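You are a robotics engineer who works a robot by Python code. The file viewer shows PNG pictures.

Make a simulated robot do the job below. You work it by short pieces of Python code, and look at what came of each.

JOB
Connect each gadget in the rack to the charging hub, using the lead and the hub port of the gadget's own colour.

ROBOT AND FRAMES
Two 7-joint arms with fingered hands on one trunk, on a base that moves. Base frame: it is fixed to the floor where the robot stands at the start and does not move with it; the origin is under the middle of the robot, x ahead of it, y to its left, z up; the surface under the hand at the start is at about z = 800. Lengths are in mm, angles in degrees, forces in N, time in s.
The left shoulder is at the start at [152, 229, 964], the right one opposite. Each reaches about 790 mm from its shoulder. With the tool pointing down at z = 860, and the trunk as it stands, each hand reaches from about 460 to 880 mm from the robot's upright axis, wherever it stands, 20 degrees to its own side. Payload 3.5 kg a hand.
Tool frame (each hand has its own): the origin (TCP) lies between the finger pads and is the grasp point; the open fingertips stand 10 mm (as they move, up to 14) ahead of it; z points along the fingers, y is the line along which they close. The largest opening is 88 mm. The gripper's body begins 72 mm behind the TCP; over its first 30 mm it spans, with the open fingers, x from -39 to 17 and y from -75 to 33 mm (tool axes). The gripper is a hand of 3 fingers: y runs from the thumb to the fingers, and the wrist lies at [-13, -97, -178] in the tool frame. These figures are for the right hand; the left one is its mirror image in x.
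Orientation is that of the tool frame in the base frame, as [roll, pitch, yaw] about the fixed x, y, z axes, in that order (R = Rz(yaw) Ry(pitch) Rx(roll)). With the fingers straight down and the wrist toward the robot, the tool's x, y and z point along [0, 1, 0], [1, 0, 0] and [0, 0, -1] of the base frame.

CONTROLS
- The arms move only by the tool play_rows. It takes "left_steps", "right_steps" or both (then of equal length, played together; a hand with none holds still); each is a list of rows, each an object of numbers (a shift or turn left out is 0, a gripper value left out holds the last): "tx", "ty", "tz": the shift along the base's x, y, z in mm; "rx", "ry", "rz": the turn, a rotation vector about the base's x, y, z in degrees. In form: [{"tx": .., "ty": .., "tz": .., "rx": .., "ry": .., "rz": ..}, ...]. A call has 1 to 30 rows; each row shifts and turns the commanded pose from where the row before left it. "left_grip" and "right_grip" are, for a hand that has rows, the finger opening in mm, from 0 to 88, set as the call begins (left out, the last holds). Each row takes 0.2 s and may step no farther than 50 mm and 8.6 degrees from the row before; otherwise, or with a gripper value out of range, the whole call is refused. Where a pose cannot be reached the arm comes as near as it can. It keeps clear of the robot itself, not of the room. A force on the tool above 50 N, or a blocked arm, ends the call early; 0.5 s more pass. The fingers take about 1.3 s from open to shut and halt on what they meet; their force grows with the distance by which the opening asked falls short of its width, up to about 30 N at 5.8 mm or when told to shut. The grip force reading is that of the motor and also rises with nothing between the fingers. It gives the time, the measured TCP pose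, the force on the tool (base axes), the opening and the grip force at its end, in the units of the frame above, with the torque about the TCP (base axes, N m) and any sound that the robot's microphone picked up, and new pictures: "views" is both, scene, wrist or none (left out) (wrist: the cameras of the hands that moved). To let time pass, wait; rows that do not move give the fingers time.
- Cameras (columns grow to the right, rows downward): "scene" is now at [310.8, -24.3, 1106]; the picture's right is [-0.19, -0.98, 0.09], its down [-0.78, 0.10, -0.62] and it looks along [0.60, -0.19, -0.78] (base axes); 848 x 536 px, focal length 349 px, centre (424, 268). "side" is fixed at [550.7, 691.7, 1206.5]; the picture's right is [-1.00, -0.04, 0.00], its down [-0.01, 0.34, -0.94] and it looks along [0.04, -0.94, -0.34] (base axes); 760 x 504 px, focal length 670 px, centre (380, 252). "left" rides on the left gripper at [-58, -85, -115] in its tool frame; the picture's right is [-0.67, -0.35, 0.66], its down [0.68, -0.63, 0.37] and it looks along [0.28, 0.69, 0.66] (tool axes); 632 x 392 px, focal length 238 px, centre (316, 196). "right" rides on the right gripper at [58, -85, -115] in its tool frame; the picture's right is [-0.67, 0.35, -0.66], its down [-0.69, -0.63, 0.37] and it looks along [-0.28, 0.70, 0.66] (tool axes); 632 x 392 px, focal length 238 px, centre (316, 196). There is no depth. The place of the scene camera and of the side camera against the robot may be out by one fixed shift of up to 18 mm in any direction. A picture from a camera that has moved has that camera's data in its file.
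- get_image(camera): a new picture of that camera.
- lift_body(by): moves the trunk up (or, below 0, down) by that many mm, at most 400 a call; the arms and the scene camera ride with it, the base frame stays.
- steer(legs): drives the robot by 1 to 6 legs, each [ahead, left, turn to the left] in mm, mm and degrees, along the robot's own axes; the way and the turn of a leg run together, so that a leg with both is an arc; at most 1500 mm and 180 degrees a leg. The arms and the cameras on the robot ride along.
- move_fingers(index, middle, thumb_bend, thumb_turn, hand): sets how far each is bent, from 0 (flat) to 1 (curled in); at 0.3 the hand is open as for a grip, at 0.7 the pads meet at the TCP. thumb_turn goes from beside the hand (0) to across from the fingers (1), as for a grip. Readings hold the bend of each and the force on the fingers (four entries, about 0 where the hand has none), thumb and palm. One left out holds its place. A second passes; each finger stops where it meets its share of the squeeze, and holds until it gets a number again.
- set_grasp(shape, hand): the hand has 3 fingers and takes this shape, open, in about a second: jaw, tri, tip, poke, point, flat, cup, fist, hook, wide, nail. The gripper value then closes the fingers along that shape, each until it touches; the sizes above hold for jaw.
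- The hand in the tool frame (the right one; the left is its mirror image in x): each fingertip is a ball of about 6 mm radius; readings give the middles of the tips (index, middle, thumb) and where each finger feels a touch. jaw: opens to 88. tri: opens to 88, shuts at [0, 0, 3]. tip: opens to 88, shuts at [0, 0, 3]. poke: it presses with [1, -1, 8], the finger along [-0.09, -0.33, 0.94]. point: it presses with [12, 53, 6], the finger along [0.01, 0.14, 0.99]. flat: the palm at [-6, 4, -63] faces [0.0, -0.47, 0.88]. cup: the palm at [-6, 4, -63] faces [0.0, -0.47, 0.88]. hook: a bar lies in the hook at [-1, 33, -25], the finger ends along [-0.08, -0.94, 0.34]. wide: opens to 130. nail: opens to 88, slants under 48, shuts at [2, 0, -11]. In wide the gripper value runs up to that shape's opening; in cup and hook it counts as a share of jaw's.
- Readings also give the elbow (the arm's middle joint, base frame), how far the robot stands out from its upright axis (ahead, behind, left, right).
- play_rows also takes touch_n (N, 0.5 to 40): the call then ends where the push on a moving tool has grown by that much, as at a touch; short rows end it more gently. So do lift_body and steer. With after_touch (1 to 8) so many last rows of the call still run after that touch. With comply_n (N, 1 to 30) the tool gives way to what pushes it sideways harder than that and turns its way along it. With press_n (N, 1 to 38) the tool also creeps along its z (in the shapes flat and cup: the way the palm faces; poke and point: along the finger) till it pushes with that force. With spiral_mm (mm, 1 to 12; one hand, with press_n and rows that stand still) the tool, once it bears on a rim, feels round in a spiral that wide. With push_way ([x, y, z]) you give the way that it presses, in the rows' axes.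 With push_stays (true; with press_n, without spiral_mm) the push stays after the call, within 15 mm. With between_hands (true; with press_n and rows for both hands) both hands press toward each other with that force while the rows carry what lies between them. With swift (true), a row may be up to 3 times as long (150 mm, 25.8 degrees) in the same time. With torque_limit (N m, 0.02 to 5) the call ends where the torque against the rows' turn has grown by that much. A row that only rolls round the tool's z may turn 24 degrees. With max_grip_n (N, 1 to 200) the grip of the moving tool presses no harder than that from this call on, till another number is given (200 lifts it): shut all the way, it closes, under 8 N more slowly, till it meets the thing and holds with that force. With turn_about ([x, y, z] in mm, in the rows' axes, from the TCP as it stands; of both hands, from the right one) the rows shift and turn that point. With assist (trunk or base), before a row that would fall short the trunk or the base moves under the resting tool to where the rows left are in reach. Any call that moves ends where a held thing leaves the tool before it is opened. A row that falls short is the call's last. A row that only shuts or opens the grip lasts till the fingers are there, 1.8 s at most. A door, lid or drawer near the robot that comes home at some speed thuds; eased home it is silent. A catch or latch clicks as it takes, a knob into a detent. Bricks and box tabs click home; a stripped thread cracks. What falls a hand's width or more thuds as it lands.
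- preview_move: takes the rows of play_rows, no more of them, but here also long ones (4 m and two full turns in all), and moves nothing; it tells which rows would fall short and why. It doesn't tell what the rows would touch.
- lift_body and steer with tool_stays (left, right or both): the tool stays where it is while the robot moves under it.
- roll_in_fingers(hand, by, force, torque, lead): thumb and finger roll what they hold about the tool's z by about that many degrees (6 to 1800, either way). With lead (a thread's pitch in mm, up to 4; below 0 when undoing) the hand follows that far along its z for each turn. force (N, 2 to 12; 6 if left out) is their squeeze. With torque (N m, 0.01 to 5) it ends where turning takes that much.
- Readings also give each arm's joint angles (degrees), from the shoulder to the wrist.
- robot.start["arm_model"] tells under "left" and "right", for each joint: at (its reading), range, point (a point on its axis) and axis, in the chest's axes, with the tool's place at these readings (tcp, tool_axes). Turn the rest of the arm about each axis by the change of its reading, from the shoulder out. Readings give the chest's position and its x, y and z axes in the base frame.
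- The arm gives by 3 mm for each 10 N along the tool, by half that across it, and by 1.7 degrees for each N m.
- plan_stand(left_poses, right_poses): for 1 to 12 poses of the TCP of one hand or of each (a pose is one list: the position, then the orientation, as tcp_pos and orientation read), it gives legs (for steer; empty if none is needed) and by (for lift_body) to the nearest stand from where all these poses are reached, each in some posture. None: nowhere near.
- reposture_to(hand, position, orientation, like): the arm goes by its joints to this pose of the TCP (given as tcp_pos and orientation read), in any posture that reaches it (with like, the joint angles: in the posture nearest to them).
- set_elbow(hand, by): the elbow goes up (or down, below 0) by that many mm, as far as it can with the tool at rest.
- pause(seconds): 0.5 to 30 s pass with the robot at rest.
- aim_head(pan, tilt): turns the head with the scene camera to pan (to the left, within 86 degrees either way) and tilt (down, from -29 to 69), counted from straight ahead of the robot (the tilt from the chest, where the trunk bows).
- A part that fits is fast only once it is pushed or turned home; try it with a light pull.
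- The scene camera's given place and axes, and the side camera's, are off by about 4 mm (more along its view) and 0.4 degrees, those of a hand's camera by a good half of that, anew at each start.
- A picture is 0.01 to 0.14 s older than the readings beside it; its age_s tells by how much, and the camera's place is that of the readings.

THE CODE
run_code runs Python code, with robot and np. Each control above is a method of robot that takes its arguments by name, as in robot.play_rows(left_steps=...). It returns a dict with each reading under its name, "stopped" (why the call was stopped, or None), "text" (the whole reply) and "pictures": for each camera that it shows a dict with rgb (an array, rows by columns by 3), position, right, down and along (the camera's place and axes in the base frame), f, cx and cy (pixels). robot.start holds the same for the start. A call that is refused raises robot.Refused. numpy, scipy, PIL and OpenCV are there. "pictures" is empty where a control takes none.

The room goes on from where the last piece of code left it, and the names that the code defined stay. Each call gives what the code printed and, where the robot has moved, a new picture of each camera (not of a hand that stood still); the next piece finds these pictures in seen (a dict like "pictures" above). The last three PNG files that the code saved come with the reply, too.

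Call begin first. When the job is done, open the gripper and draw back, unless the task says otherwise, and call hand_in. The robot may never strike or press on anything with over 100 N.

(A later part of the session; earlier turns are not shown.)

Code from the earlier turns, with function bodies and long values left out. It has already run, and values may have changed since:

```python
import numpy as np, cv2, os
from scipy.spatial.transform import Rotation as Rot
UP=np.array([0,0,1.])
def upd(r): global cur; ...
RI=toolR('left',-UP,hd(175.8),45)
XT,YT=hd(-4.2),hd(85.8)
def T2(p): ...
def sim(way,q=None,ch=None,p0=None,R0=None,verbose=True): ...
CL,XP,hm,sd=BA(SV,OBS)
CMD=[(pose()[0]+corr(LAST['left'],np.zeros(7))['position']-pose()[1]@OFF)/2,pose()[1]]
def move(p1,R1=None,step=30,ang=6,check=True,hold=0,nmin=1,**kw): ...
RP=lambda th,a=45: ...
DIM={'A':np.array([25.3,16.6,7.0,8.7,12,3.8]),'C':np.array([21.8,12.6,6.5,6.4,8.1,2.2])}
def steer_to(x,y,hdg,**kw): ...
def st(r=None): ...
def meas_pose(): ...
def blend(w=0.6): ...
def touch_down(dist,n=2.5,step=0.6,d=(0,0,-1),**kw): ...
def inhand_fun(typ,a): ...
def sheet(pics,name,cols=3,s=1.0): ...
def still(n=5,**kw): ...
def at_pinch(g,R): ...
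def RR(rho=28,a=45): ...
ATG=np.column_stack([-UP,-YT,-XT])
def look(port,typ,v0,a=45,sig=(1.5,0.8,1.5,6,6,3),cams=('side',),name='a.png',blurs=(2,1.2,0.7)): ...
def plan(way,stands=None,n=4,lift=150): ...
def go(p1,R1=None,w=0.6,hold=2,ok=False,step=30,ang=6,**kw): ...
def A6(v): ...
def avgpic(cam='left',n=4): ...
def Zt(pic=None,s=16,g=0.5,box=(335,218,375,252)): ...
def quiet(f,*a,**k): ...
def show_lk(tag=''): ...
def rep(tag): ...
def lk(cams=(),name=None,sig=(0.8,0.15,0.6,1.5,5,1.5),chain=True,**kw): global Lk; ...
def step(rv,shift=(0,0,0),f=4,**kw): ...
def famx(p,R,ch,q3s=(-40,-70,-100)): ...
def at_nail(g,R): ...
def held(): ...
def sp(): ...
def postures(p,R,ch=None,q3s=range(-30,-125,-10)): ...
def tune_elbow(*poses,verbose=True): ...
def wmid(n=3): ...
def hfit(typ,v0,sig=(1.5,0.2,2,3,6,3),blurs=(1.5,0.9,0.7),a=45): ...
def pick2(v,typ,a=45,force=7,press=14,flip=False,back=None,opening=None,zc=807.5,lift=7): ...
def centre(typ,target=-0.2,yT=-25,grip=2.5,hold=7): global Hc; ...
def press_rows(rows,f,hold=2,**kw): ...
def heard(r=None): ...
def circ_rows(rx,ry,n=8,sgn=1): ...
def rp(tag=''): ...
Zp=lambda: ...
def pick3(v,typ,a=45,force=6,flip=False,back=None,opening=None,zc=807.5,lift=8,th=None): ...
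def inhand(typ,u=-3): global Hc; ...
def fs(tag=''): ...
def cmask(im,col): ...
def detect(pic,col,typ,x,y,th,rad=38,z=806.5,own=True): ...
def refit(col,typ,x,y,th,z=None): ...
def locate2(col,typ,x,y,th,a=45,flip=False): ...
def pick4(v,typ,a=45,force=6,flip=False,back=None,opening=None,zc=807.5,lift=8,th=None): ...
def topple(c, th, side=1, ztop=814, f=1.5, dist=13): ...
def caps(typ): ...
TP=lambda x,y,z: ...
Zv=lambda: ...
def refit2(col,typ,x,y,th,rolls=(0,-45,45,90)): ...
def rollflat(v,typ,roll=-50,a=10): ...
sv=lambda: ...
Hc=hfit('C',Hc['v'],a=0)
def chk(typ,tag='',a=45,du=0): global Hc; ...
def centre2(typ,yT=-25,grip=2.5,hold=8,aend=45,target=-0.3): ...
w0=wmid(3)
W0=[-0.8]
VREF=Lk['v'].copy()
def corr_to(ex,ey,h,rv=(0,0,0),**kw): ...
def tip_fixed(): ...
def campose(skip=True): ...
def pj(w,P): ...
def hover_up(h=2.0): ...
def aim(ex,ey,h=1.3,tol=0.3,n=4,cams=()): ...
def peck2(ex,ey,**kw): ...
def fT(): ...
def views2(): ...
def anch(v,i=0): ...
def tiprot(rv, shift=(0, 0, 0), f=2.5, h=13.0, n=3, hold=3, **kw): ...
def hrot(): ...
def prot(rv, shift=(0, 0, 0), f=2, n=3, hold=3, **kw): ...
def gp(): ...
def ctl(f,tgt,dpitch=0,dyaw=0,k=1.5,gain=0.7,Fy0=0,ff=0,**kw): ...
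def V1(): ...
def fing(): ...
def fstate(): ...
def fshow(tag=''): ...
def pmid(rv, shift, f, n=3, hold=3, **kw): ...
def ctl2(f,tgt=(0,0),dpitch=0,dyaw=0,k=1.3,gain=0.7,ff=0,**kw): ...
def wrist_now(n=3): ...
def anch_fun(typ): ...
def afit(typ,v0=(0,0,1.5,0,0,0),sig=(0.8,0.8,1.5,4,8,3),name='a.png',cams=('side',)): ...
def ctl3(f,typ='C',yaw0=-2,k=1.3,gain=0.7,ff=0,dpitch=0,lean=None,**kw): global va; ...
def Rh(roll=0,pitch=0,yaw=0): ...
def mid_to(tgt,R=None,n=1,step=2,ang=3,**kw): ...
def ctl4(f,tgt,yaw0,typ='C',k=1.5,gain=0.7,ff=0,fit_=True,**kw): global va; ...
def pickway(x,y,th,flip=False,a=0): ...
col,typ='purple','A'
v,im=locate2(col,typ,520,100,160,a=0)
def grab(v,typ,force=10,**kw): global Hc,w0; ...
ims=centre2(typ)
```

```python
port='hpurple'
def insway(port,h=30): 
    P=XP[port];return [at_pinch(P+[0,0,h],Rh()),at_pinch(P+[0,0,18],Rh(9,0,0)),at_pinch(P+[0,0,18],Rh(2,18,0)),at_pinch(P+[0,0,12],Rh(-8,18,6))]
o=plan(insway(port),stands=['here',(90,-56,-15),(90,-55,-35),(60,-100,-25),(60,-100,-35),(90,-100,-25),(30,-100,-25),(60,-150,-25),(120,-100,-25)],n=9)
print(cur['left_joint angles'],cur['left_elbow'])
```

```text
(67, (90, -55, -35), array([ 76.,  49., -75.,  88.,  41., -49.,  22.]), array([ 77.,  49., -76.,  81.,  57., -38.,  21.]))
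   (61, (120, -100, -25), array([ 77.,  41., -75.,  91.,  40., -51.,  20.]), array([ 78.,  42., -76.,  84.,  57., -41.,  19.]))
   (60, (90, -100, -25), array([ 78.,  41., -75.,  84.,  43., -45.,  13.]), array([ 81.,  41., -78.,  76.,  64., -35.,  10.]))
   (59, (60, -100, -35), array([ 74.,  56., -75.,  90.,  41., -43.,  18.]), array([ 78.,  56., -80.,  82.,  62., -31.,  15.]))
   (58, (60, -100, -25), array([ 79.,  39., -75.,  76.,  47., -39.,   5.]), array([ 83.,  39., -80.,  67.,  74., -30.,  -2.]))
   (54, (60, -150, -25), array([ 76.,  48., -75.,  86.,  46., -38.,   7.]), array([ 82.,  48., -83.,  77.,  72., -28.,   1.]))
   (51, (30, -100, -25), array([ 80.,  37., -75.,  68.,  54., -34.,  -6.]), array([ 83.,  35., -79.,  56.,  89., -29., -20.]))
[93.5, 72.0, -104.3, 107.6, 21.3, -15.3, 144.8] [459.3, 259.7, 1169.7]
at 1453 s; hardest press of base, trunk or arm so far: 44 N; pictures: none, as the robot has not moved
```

```python
way=[at_pinch([610,-170,920],RI)];print(sim(way))
go(*way[0],step=20,ang=6);chk(typ,'upright');st()
steer_to(100,-100,-25,tool_stays='left')
tune_elbow(at_pinch(XP[port]+[0,0,30],RI),tuple(CMD))
go(*at_pinch([660,-310,915],RI),step=20)
go(*at_pinch(XP[port]+[0,0,44],RI),step=12);chk(typ,'hover');st()
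Lk=look(port,typ,Hc['v'],sig=(1.5,0.3,1.5,5,6,3),cams=('side',))
```

```text
[ 607.9 -169.8  922.1] q [ 130.   44. -139.  118.    3.  -38.   95.] err 0.0 elb [ 462.   99. 1290.] (75.4, 'hub', 'h12')
(array([ 130.1,   44.2, -138.7,  117.6,    2.8,  -38.2,   94.5]), np.float64(0.0035219020338984747), (75.4, 'hub', 'h12'))
upright t 1458.8 ff 7.7 gf 8.3 w 11.7 hand [ 2.   1.2 -0.6  6.5 -8.1  0.6] tips [0.5, 11.0, 2.8] [0.8, -13.0, 3.1]
t 1458.8 stop None dev [0.3 0.5 0.4] [-0.2  0.1 -0. ] F [-0.3, -0.1, 0.3] [0.07, -0.27, -0.08] w 11.7 gf 8.3 ff [7.7, 0.1, 0.1, 0.0, 7.7, 0.0] q [ 125.   50. -132.  119.   10.  -38.   82.] 
steer None [102.4, -98.4, -25.0] [506.0, 265.0, 462.0, 370.0]
elbow: q3 -90 score 57 dz -120 [ 86  74 -89 136  36 -61  44] 1154
hover t 1468.3 ff 7.4 gf 7.9 w 12.7 hand [ 1.8  1.1 -0.7  3.9 -6.2 -0.6] tips [0.5, 11.0, 2.8] [1.8, -14.2, 3.4]
t 1468.3 stop None dev [-0.  -0.8 -0.4] [ 0.  -0.1 -0.1] F [-0.3, 0.5, -0.7] [0.95, 0.01, -0.07] w 12.7 gf 7.9 ff [7.4, 0.1, 0.0, 0.1, 7.4, 0.0] q [ 90.  44. -90.  90.  40. -43.  30.] 
cam fix [ 0.6  0.6 -0.6] 3 rms 0.2
hand [ 1.9  1.1 -0.5  3.1 -4.3  0.5] shift [-0.  -0.1  0.3] | tip-port (x,y,z) [-1.47, -0.42, 21.25] tilt [-0.   4.2 -3.1] tool-cmd [ 0.2  1.  -0.2]
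at 1468 s; hardest press of base, trunk or arm so far: 44 N; pictures: scene, right, left, side, a.png
```

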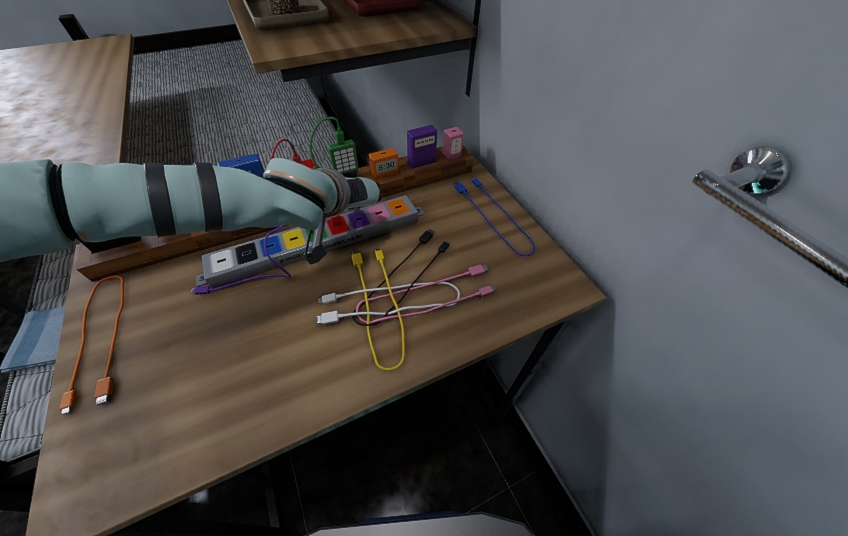

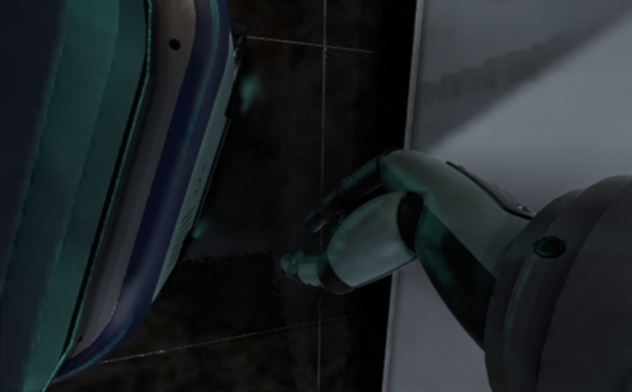

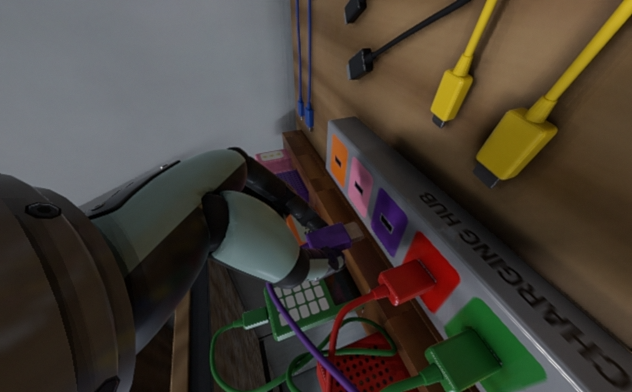

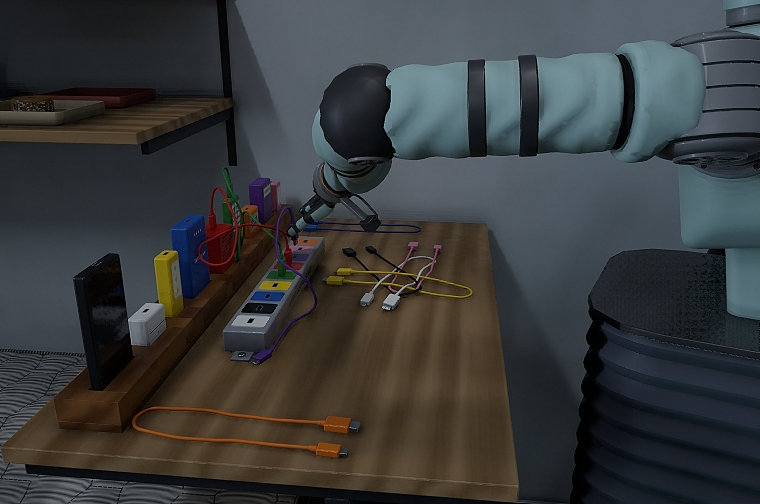

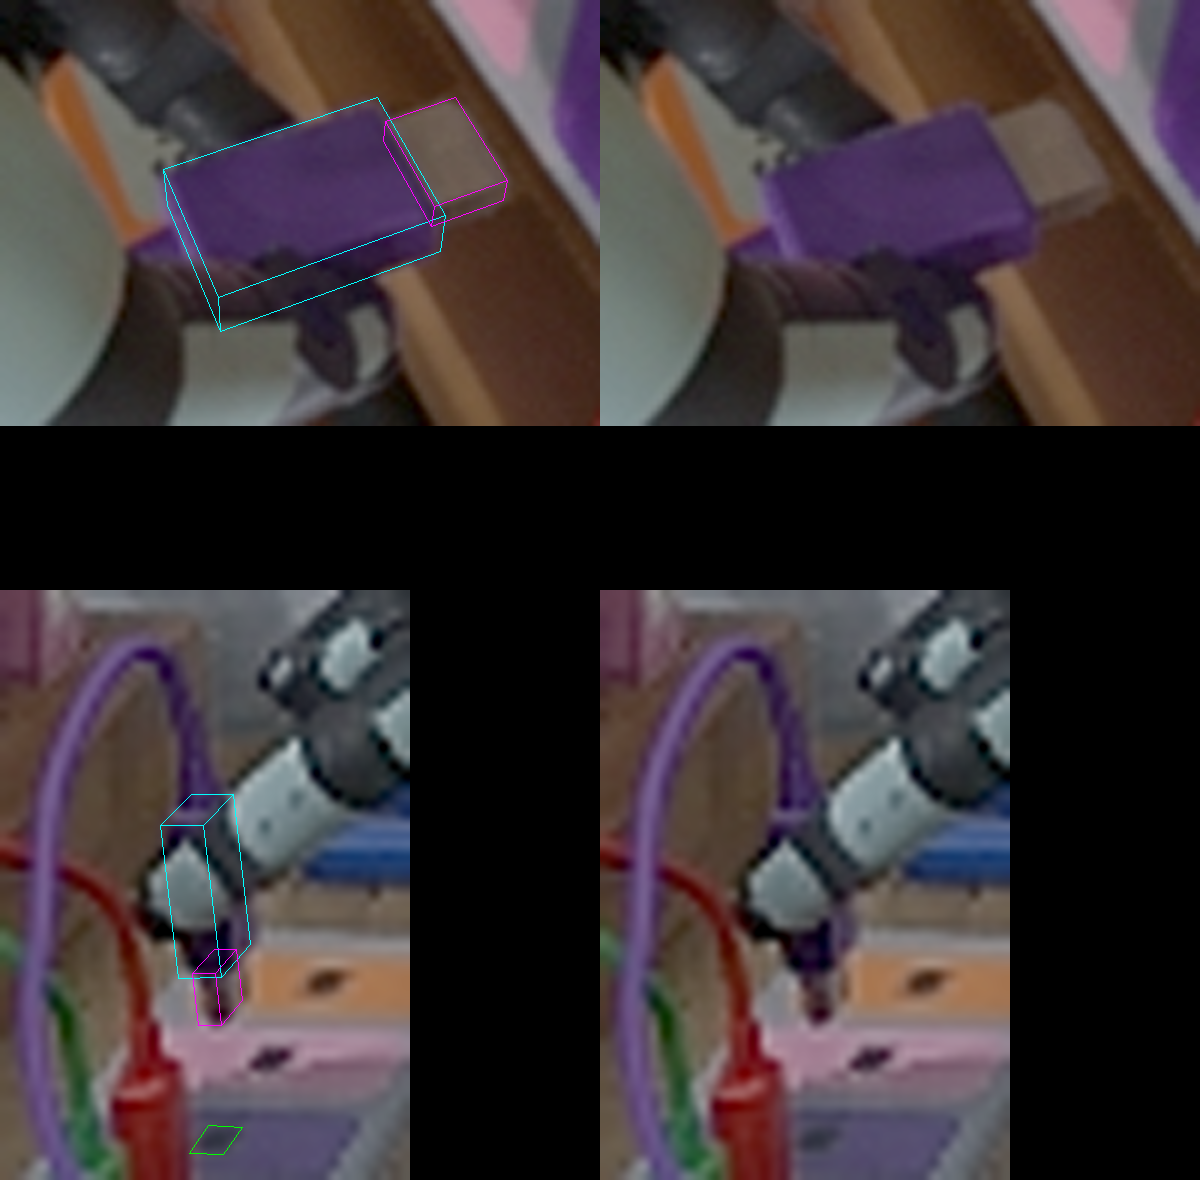

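```python
def setref(cams=('side',),name=None):
    global Lk,VREF,MID0
    W0[0]=wmid(3);v=Lk['v'].copy();v[1]=W0[0]
    Lk=quiet(look,port,Lk['typ'],v,sig=(1.2,0.35,1.2,4,5,3),cams=cams,name=name);VREF=Lk['v'].copy();W0[0]=VREF[1];show_lk('ref')
def tipnow():
    p,R,n=campose();p=p*0.7+meas_pose()[0]*0.3 if n>=2 else (p+meas_pose()[0])/2
    o,A,dim=inhand_fun(Lk['typ'],45)(VREF);tip=p+R@(o+A[:,0]*dim[3]);A=R@A
    Lk.update(p=p,R=R,tip=tip,e=T2(tip-XP[port]),ang=np.degrees(Rot.from_matrix(A@ATG.T).as_rotvec()));return Lk['e']
def pecks(xs,ey=1.5,tilt=10,n=1.5):
    hw=DIM[Lk['typ']][4]/2*np.sin(np.radians(tilt));h=hw+1.6
    for x in xs:
        for i in range(3):
            e=tipnow()
            if abs(e[0]-x)<0.3 and abs(e[1]-ey)<0.7 and e[2]<h+1.2: break
            corr_to(x,ey,h)
        e0=tipnow().copy()
        r=touch_down(h+3.5,n=n,step=0.4);still(2);e=tipnow();ims.extend(V2())
        print('peck %.1f air'%x,e0.round(1),'down',e.round(1),'corner %.1f'%(e[2]-hw),'F',fT().round(1))
        if e[2]-hw<-1.15: return True
        blend(1.0);move(CMD[0]+[0,0,h-e[2]+0.3],step=1,hold=1,check=False,views='wrist')
    return False
def V2(): return [Zt(avgpic(n=2),8,0.5,box=(325,215,375,255))]
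corr_to(0,0,8,rv=-Lk['ang']*0.7);lk(cams=('side',));setref()
corr_to(0,1.5,4,rv=XT*10-Lk['ang']*0.5);lk(cams=('side',));show_lk();VREF=(VREF+Lk['v'])/2
ims=[];ok=pecks([0.2,0.8,-0.4,1.4]);print(ok);sheet(ims,'a.png',4)
```

```text
ref e [-0.18, 0.67, 8.99] tilt [-3.5 -1.3 -3.9] hand [ 1.2 -0.2  0.9  5.9 -1.4  3.6]
 e [0.32, -0.16, 4.83] tilt [ 6.6 -2.9 -2.3] hand [ 1.  -0.1  0.8  5.9  0.6  5.2]
peck 0.2 air [0.5 1.6 2.5] down [-0.5  2.  -0.1] corner -1.1 F [ 0.1 -1.   1.5]
peck 0.8 air [0.6 2.4 3. ] down [-1.3  2.   0.3] corner -0.7 F [ 0.1 -0.   0.8]
peck -0.4 air [-1.2  1.   1.8] down [-0.7  0.4 -0.1] corner -1.1 F [0.1 0.4 2.2]
peck 1.4 air [0.7 2.  3.2] down [ 1.1  2.5 -1.2] corner -2.2 F [0.  0.1 0.2]
True
at 1499 s; hardest press of base, trunk or arm so far: 44 N; pictures: scene, left, side, a.png
```

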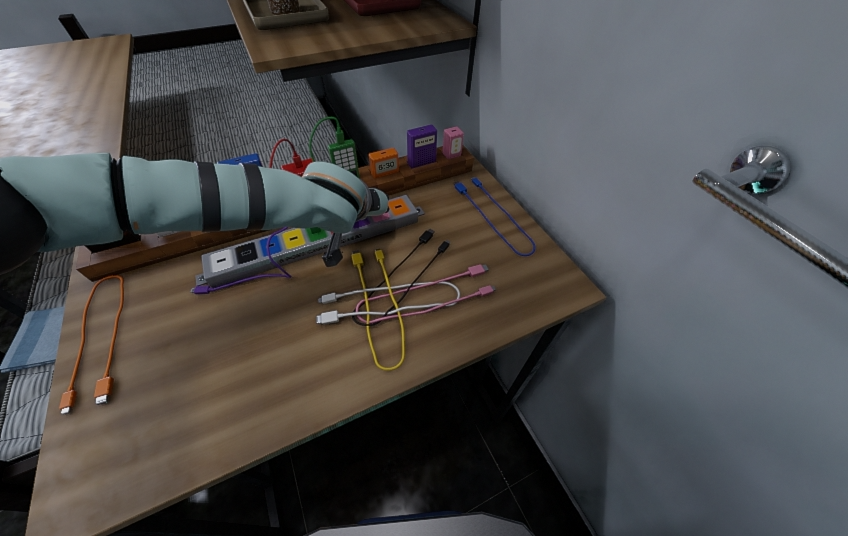

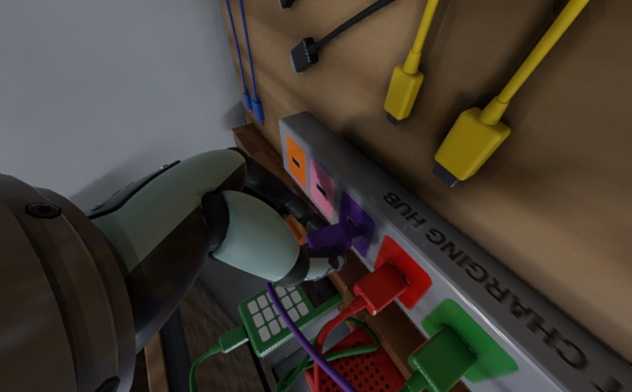

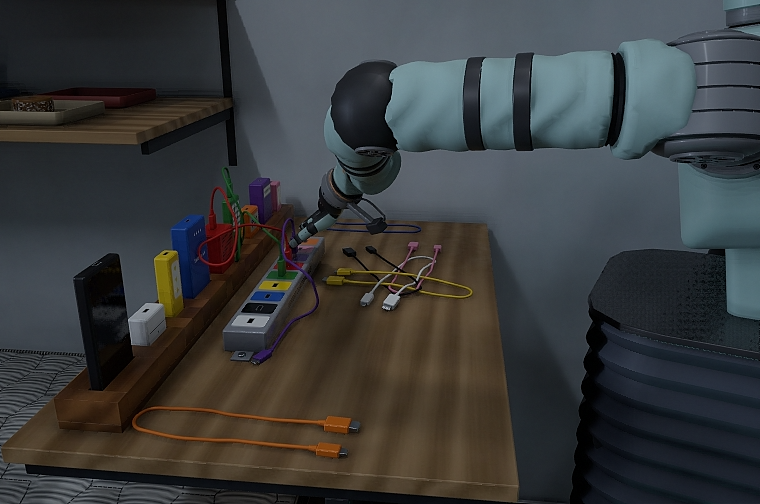

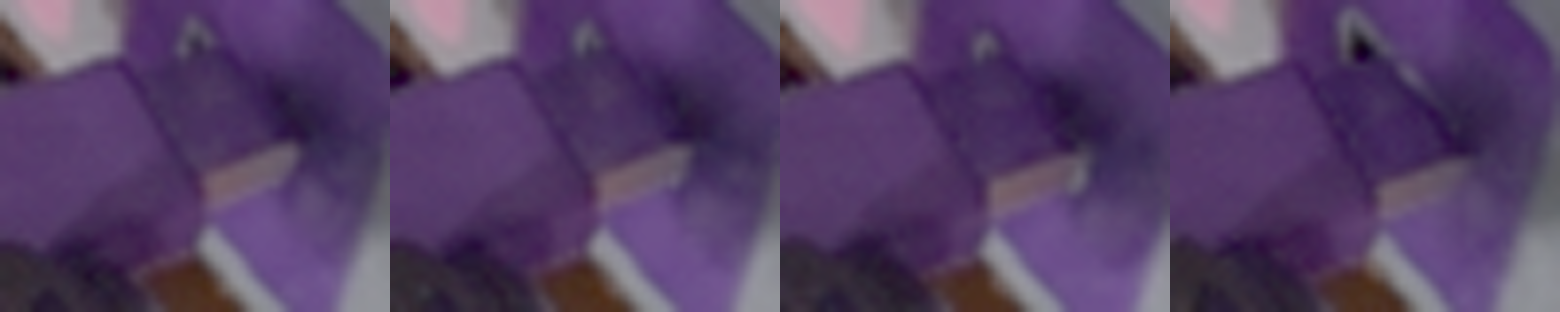

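```python
def midoff():
    t=np.array(cur['left_fingertips']);m=(t[0]+t[2])/2;o,A,dim=inhand_fun(Lk['typ'],45)(VREF);tip=o+A[:,0]*dim[3]
    return T2(ATG@(A.T@(m-tip)))
MO=midoff();print('mid offset',MO)
def tdepth(s=None): return round(float(MO[2]-(s or fstate())['mid'][2]),1)
def slide_in(f=1.5):
    for i in range(5):
        pmid([0,0,0],-YT*0.9,f,n=2,hold=2);e=tipnow();print('slide e',e.round(1),'F',fT().round(1));ims.extend(V2())
        if (fT()[1]>0.7 and e[1]<1.0) or e[1]<-0.8: break
def upright(f=2.5,n=4,typ=None):
    for i in range(n):
        s=fstate();F=fT();d=np.clip(0.6*(MO[:2]-s['mid'][:2]),-1.2,1.2);tipnow()
        roll=float(np.clip(-Lk['ang'][0]*0.55+0.8*(F[1]-0.3),-4,2))
        pmid(XT*roll+UP*(3,-3,-3,3,0,0)[i],XT*d[0]+YT*d[1],f);s=fshow('up depth %.1f'%tdepth());ims.extend(V2())
ims=[];slide_in();upright();va=afit(typ,v0=(0,0,2,0,0,0),sig=(0.4,0.4,1.5,4,8,3),name='b.png');sheet(ims,'a.png',4)
```

```text
mid offset [ 0.6  1.  22.7]
slide e [ 0.9  2.  -1.7] F [0.4 0.2 1.4]
slide e [ 1.5  1.  -1.1] F [0.2 0.  1.4]
slide e [ 2.7 -0.3 -1.9] F [0.3 0.7 0.8]
slide e [ 2.4 -0.3 -1.9] F [0.4 0.3 1.8]
slide e [ 1.7 -1.3 -1.6] F [0.5 0.4 1.1]
up depth 2.9 mid [ 0.9 -2.3 19.8] line y5 r10 gz 20.4 F [0.3 0.7 2.8] hand [ 8. -2.  7.] ff 7.0  
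up depth 2.4 mid [-0.7 -1.  20.4] line y2 r8 gz 21.1 F [0.4 0.1 2.8] hand [ 6. -2.  4.] ff 7.4  
up depth 2.8 mid [ 1.   0.4 19.9] line y2 r3 gz 21.5 F [ 0.1 -0.2  2.3] hand [ 5. -2.  1.] ff 7.5  
up depth 2.6 mid [ 0.9  0.3 20. ] line y8 r5 gz 21.1 F [ 0.  -0.3  1.7] hand [ 4. -2.  4.] ff 7.4  
afit port [ 0.3 -0.3] depth 1.0 tilt [ 2.1 -0.4  9.4] sd [0.2 0.1 0.1 0.5 0.6 0.8]
at 1510 s; hardest press of base, trunk or arm so far: 44 N; pictures: scene, left, side, b.png, a.png
```

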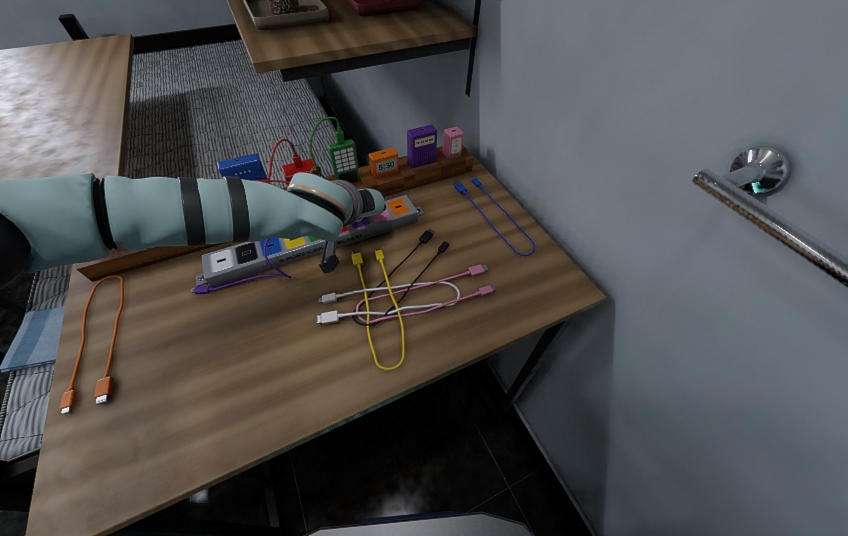

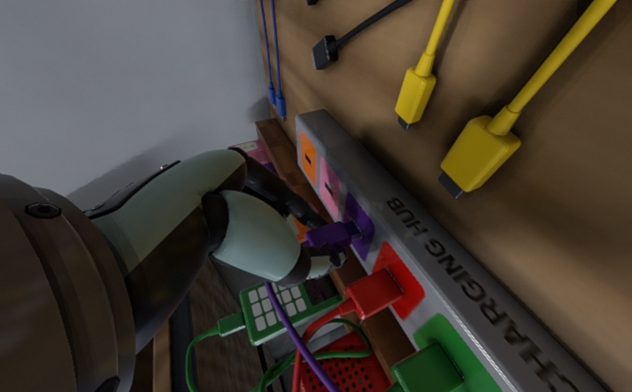

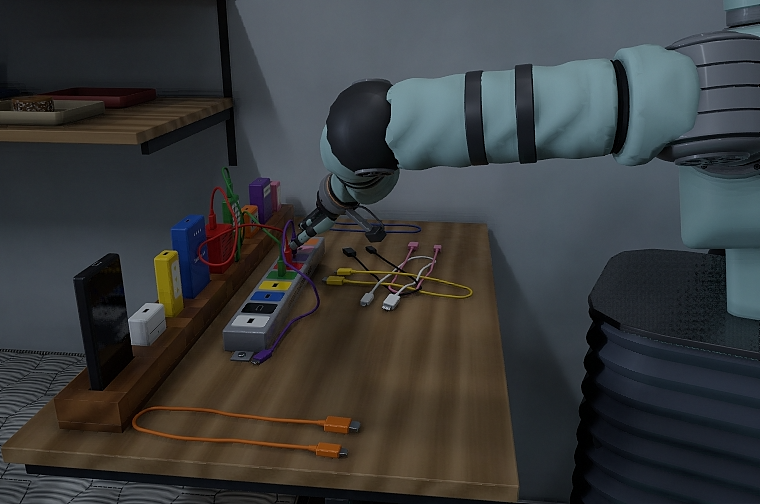

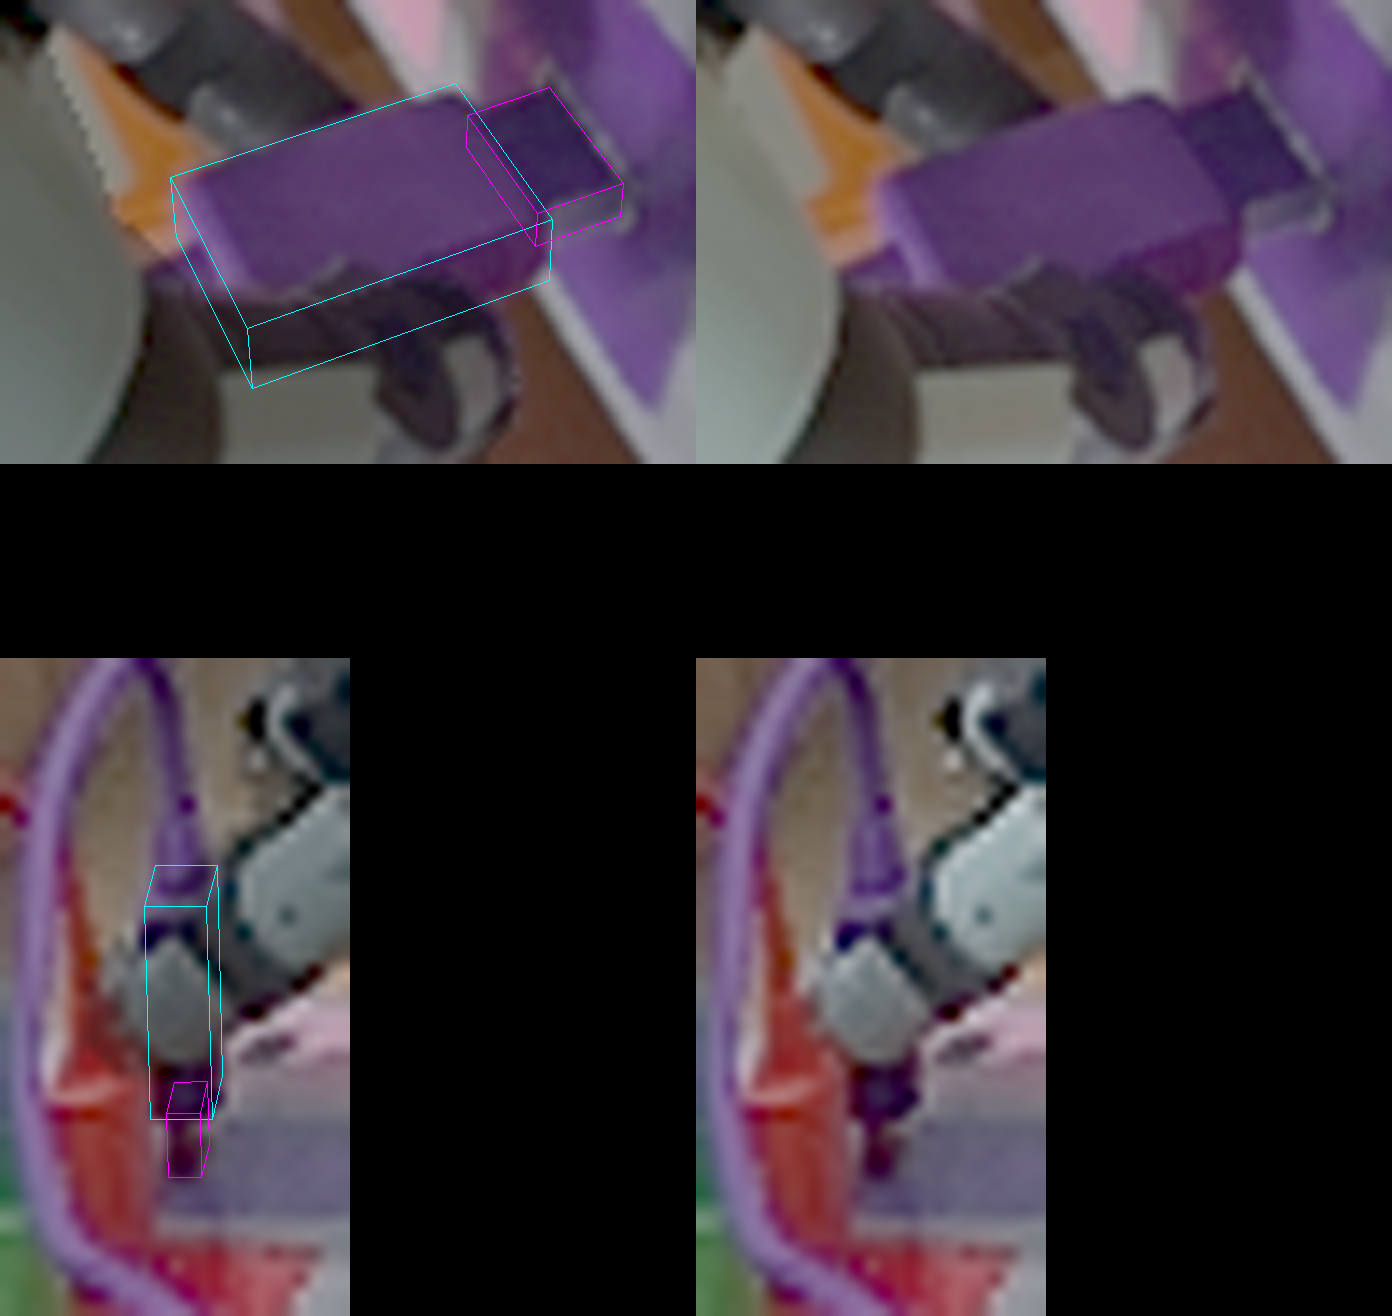

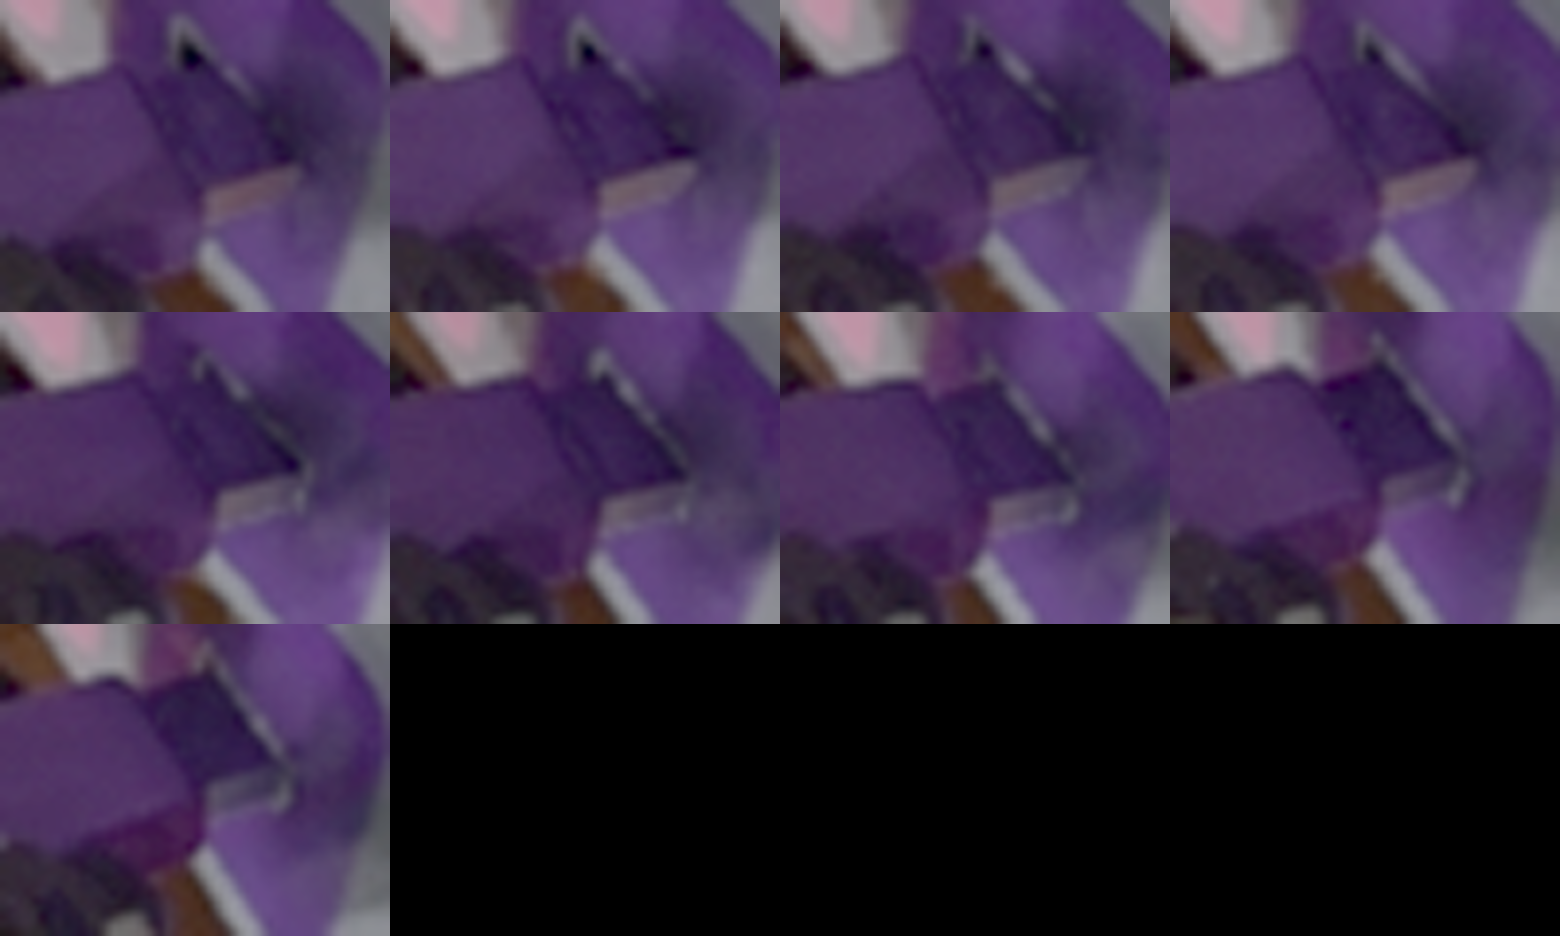

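```python
ims=[]
tg=MO[:2]*0.7
for f in (2.5,3,3):
    ctl4(f,tg,-1,typ=typ)
sheet(ims,'a.png',3)
```

```text
f2.5 mid [ 1.6  0.4 20.5] line y5 r3 gz 20.4 F [-0.3 -0.5  2. ] hand [ 3. -2.  1.] ff 7.7  
afit port [ 0.6 -0.7] depth 1.2 tilt [2.9 0.5 8.5] sd [0.2 0.2 0.1 0.6 0.6 0.7]
f3.0 mid [ 0.4  1.  19.2] line y-5 r6 gz 19.7 F [-0.3 -0.8  2.2] hand [ 2. -2. -2.] ff 8.1  
afit port [ 0.5 -0.4] depth 1.3 tilt [ 1.2 -1.2  3.2] sd [0.2 0.2 0.1 0.6 0.7 0.8]
f3.0 mid [ 0.2  1.2 18.7] line y-3 r5 gz 19.1 F [ 0.3 -1.3  3.1] hand [ 1. -2.  0.] ff 8.5  
afit port [ 0.7 -0.7] depth 1.7 tilt [ 0.1 -2.3  4.1] sd [0.2 0.2 0.1 0.6 0.7 0.9]
at 1514 s; hardest press of base, trunk or arm so far: 44 N; pictures: scene, left, side, a.png
```

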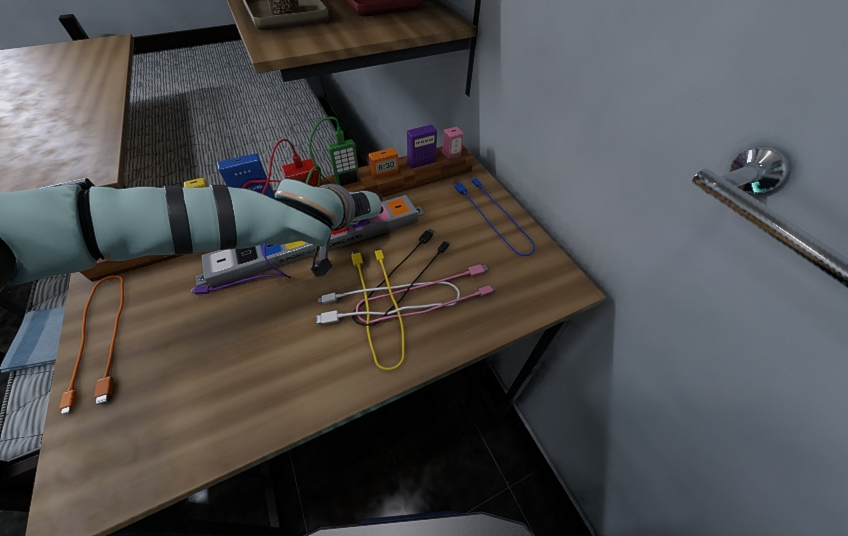

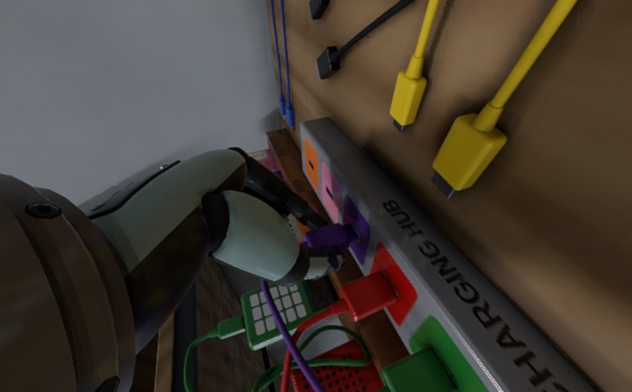

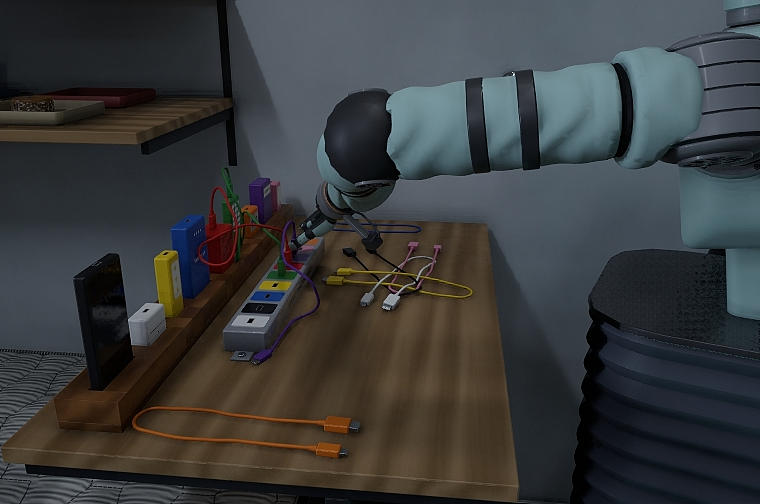

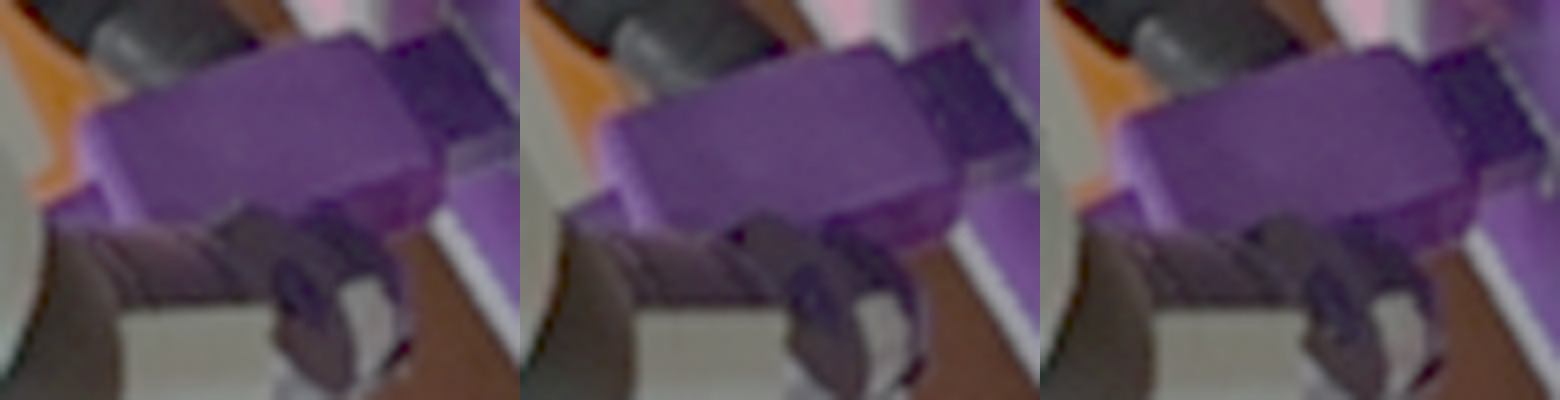

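```python
def V1(): return [Zt(avgpic(n=2),6,0.45,box=(298,212,368,268))]
def ctl5(f,typ,k=1.5,gain=0.6,ff=0,dpitch=0,wy=0.6,dyaw=0,**kw):
    # tilt and twist from the anchored fit, side force nulled by rolling the hand
    global va
    s=fstate();F=fT();h=s['mid'][2]+va[2]
    d=np.clip(gain*h*np.radians([-va[4],va[3]]),-1.3,1.3);d[0]-=np.radians(dpitch)*3
    roll=float(np.clip(k*(F[1]-d[1]*0.9),-3.5,3.5))+ff;dy=float(np.clip(-wy*va[5],-3,3))+dyaw
    pmid(XT*roll+YT*dpitch+UP*dy,XT*d[0]+YT*d[1],f,**kw);hd_=bool(heard());fshow('f%.1f'%f)
    sp_=0.3 if port[0]=='h' else 0.8
    va=afit(typ,v0=np.r_[va[:2]*0.5,va[2],va[3:]*0.5],sig=(sp_,sp_,1.5,4,8,4),name=None);ims.extend(V1());return hd_
ims=[]
for i in range(3): ctl5(2.5,typ,dpitch=4)
ctl5(4,typ)
sheet(ims,'a.png',4)
```

```text
f2.5 mid [-0.1  1.4 18.2] line y-4 r-1 gz 19.3 F [0.3 0.4 2. ] hand [-1.  2. -2.] ff 7.4  
afit port [ 0.6 -0.4] depth 1.9 tilt [-2.5 -3.2  2.9] sd [0.2 0.2 0.1 0.6 0.6 0.9]
f2.5 mid [ 1.1  0.8 19.5] line y-6 r-0 gz 19.6 F [0.6 0.2 2.6] hand [ 0.  6. -4.] ff 7.4  
afit port [ 0.5 -0.4] depth 1.8 tilt [-1.6 -2.5  2.7] sd [0.2 0.2 0.2 0.7 0.7 0.9]
f2.5 mid [ 1.8  0.4 19.4] line y-7 r-0 gz 19.4 F [0.9 0.7 3.3] hand [ 1. 10. -6.] ff 7.2  
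afit port [ 0.1 -0.2] depth 1.6 tilt [0.6 1.4 0.3] sd [0.2 0.2 0.2 0.9 0.9 1. ]
f4.0 mid [ 1.3  0.6 18.7] line y-7 r0 gz 18.7 F [1.1 0.5 3.3] hand [ 2. 10. -6.] ff 7.4  
afit port [-0.  -0.2] depth 1.7 tilt [0.2 0.3 0.3] sd [0.2 0.2 0.2 0.9 1.  0.9]
at 1520 s; hardest press of base, trunk or arm so far: 44 N; pictures: scene, left, side, a.png
```

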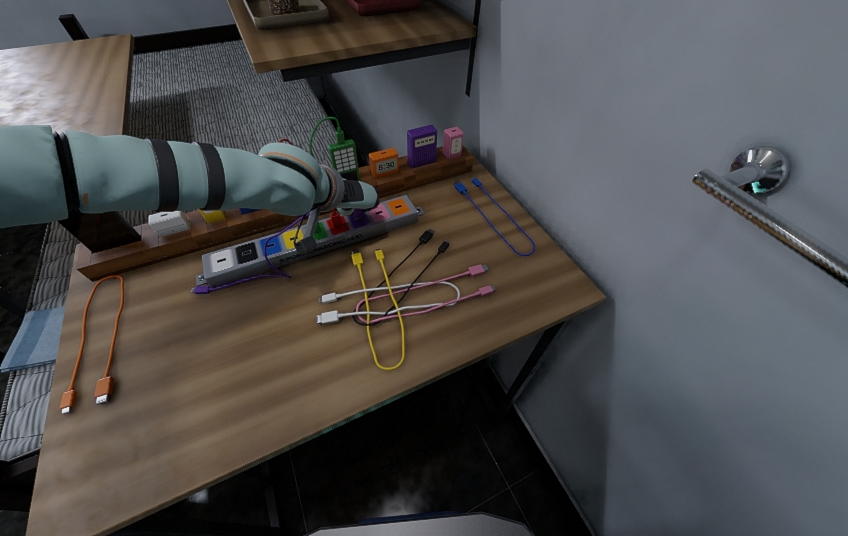

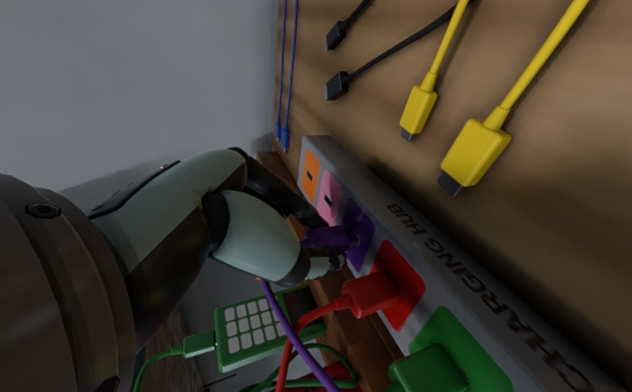

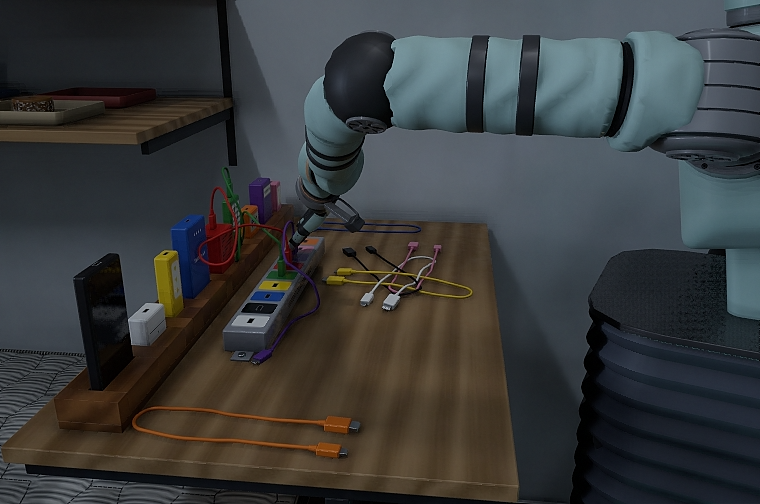

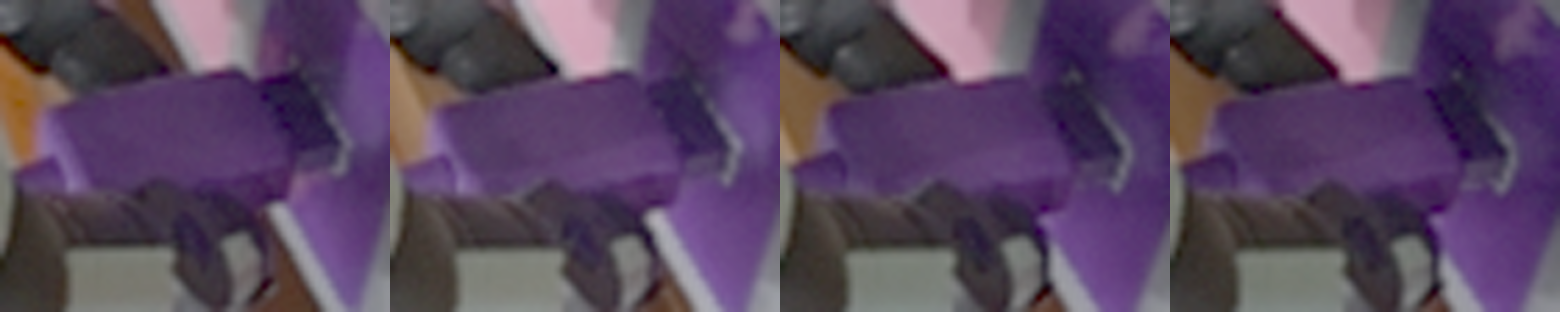

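```python
ims=[]
ctl5(4,typ,max_grip_n=11,hold=4)
for f in (6.5,9,11,13,14.5):
    h=ctl5(f,typ,ff=-0.8,hold=4,dyaw=0.7)
    if h or abs(fT()[1])>3 or abs(va[3:5]).max()>9: break
sheet(ims,'a.png',4)
```

```text
f4.0 mid [ 2.6 -0.7 18.1] line y-4 r2 gz 18.2 F [0.9 0.1 3.5] hand [ 3. 10. -6.] ff 9.7  
afit port [-0.1 -0.3] depth 1.6 tilt [ 1.8  1.3 -0. ] sd [0.2 0.2 0.2 0.9 0.9 1. ]
f6.5 mid [ 1.5  0.8 17.6] line y-3 r1 gz 17.8 F [1.1 0.5 6.6] hand [ 2. 10. -5.] ff 9.9  
afit port [-0.1 -0.1] depth 1.8 tilt [0.6 1.3 0.4] sd [0.2 0.2 0.2 0.9 0.9 1. ]
f9.0 mid [ 1.2  0.6 16.5] line y-3 r0 gz 16.7 F [0.6 0.4 7.9] hand [ 1. 10. -5.] ff 10.4  
afit port [-0.  -0.2] depth 2.6 tilt [0.8 0.4 1.6] sd [0.2 0.2 0.2 0.9 0.9 1. ]
f11.0 mid [ 1.3  0.9 15.7] line y-6 r1 gz 15.7 F [ 1.2  0.5 10.8] hand [ 1. 10. -5.] ff 10.5  
afit port [ 0.1 -0.1] depth 3.5 tilt [0.9 0.  0.3] sd [0.2 0.2 0.2 0.9 0.9 1.1]
f13.0 mid [ 0.4 -0.  14.6] line y-3 r1 gz 14.4 F [ 1.3  0.1 11.7] hand [ 1. 10. -5.] ff 10.9  
afit port [-0.  -0.1] depth 4.1 tilt [ 0.3 -1.3  0.2] sd [0.2 0.2 0.2 0.8 0.8 1. ]
f14.5 mid [ 0.3  0.  10.1] line y-4 r0 gz 9.8 F [ 2.   0.2 12.7] hand [-0. 10. -4.] ff 11.5  ['heard: snap']
afit port [-0.2 -0.3] depth 3.9 tilt [-5.7 -3.1 -0.5] sd [0.2 0.2 0.4 1.3 1.2 1.3]
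at 1530 s; hardest press of base, trunk or arm so far: 44 N; pictures: scene, left, side, a.png
```

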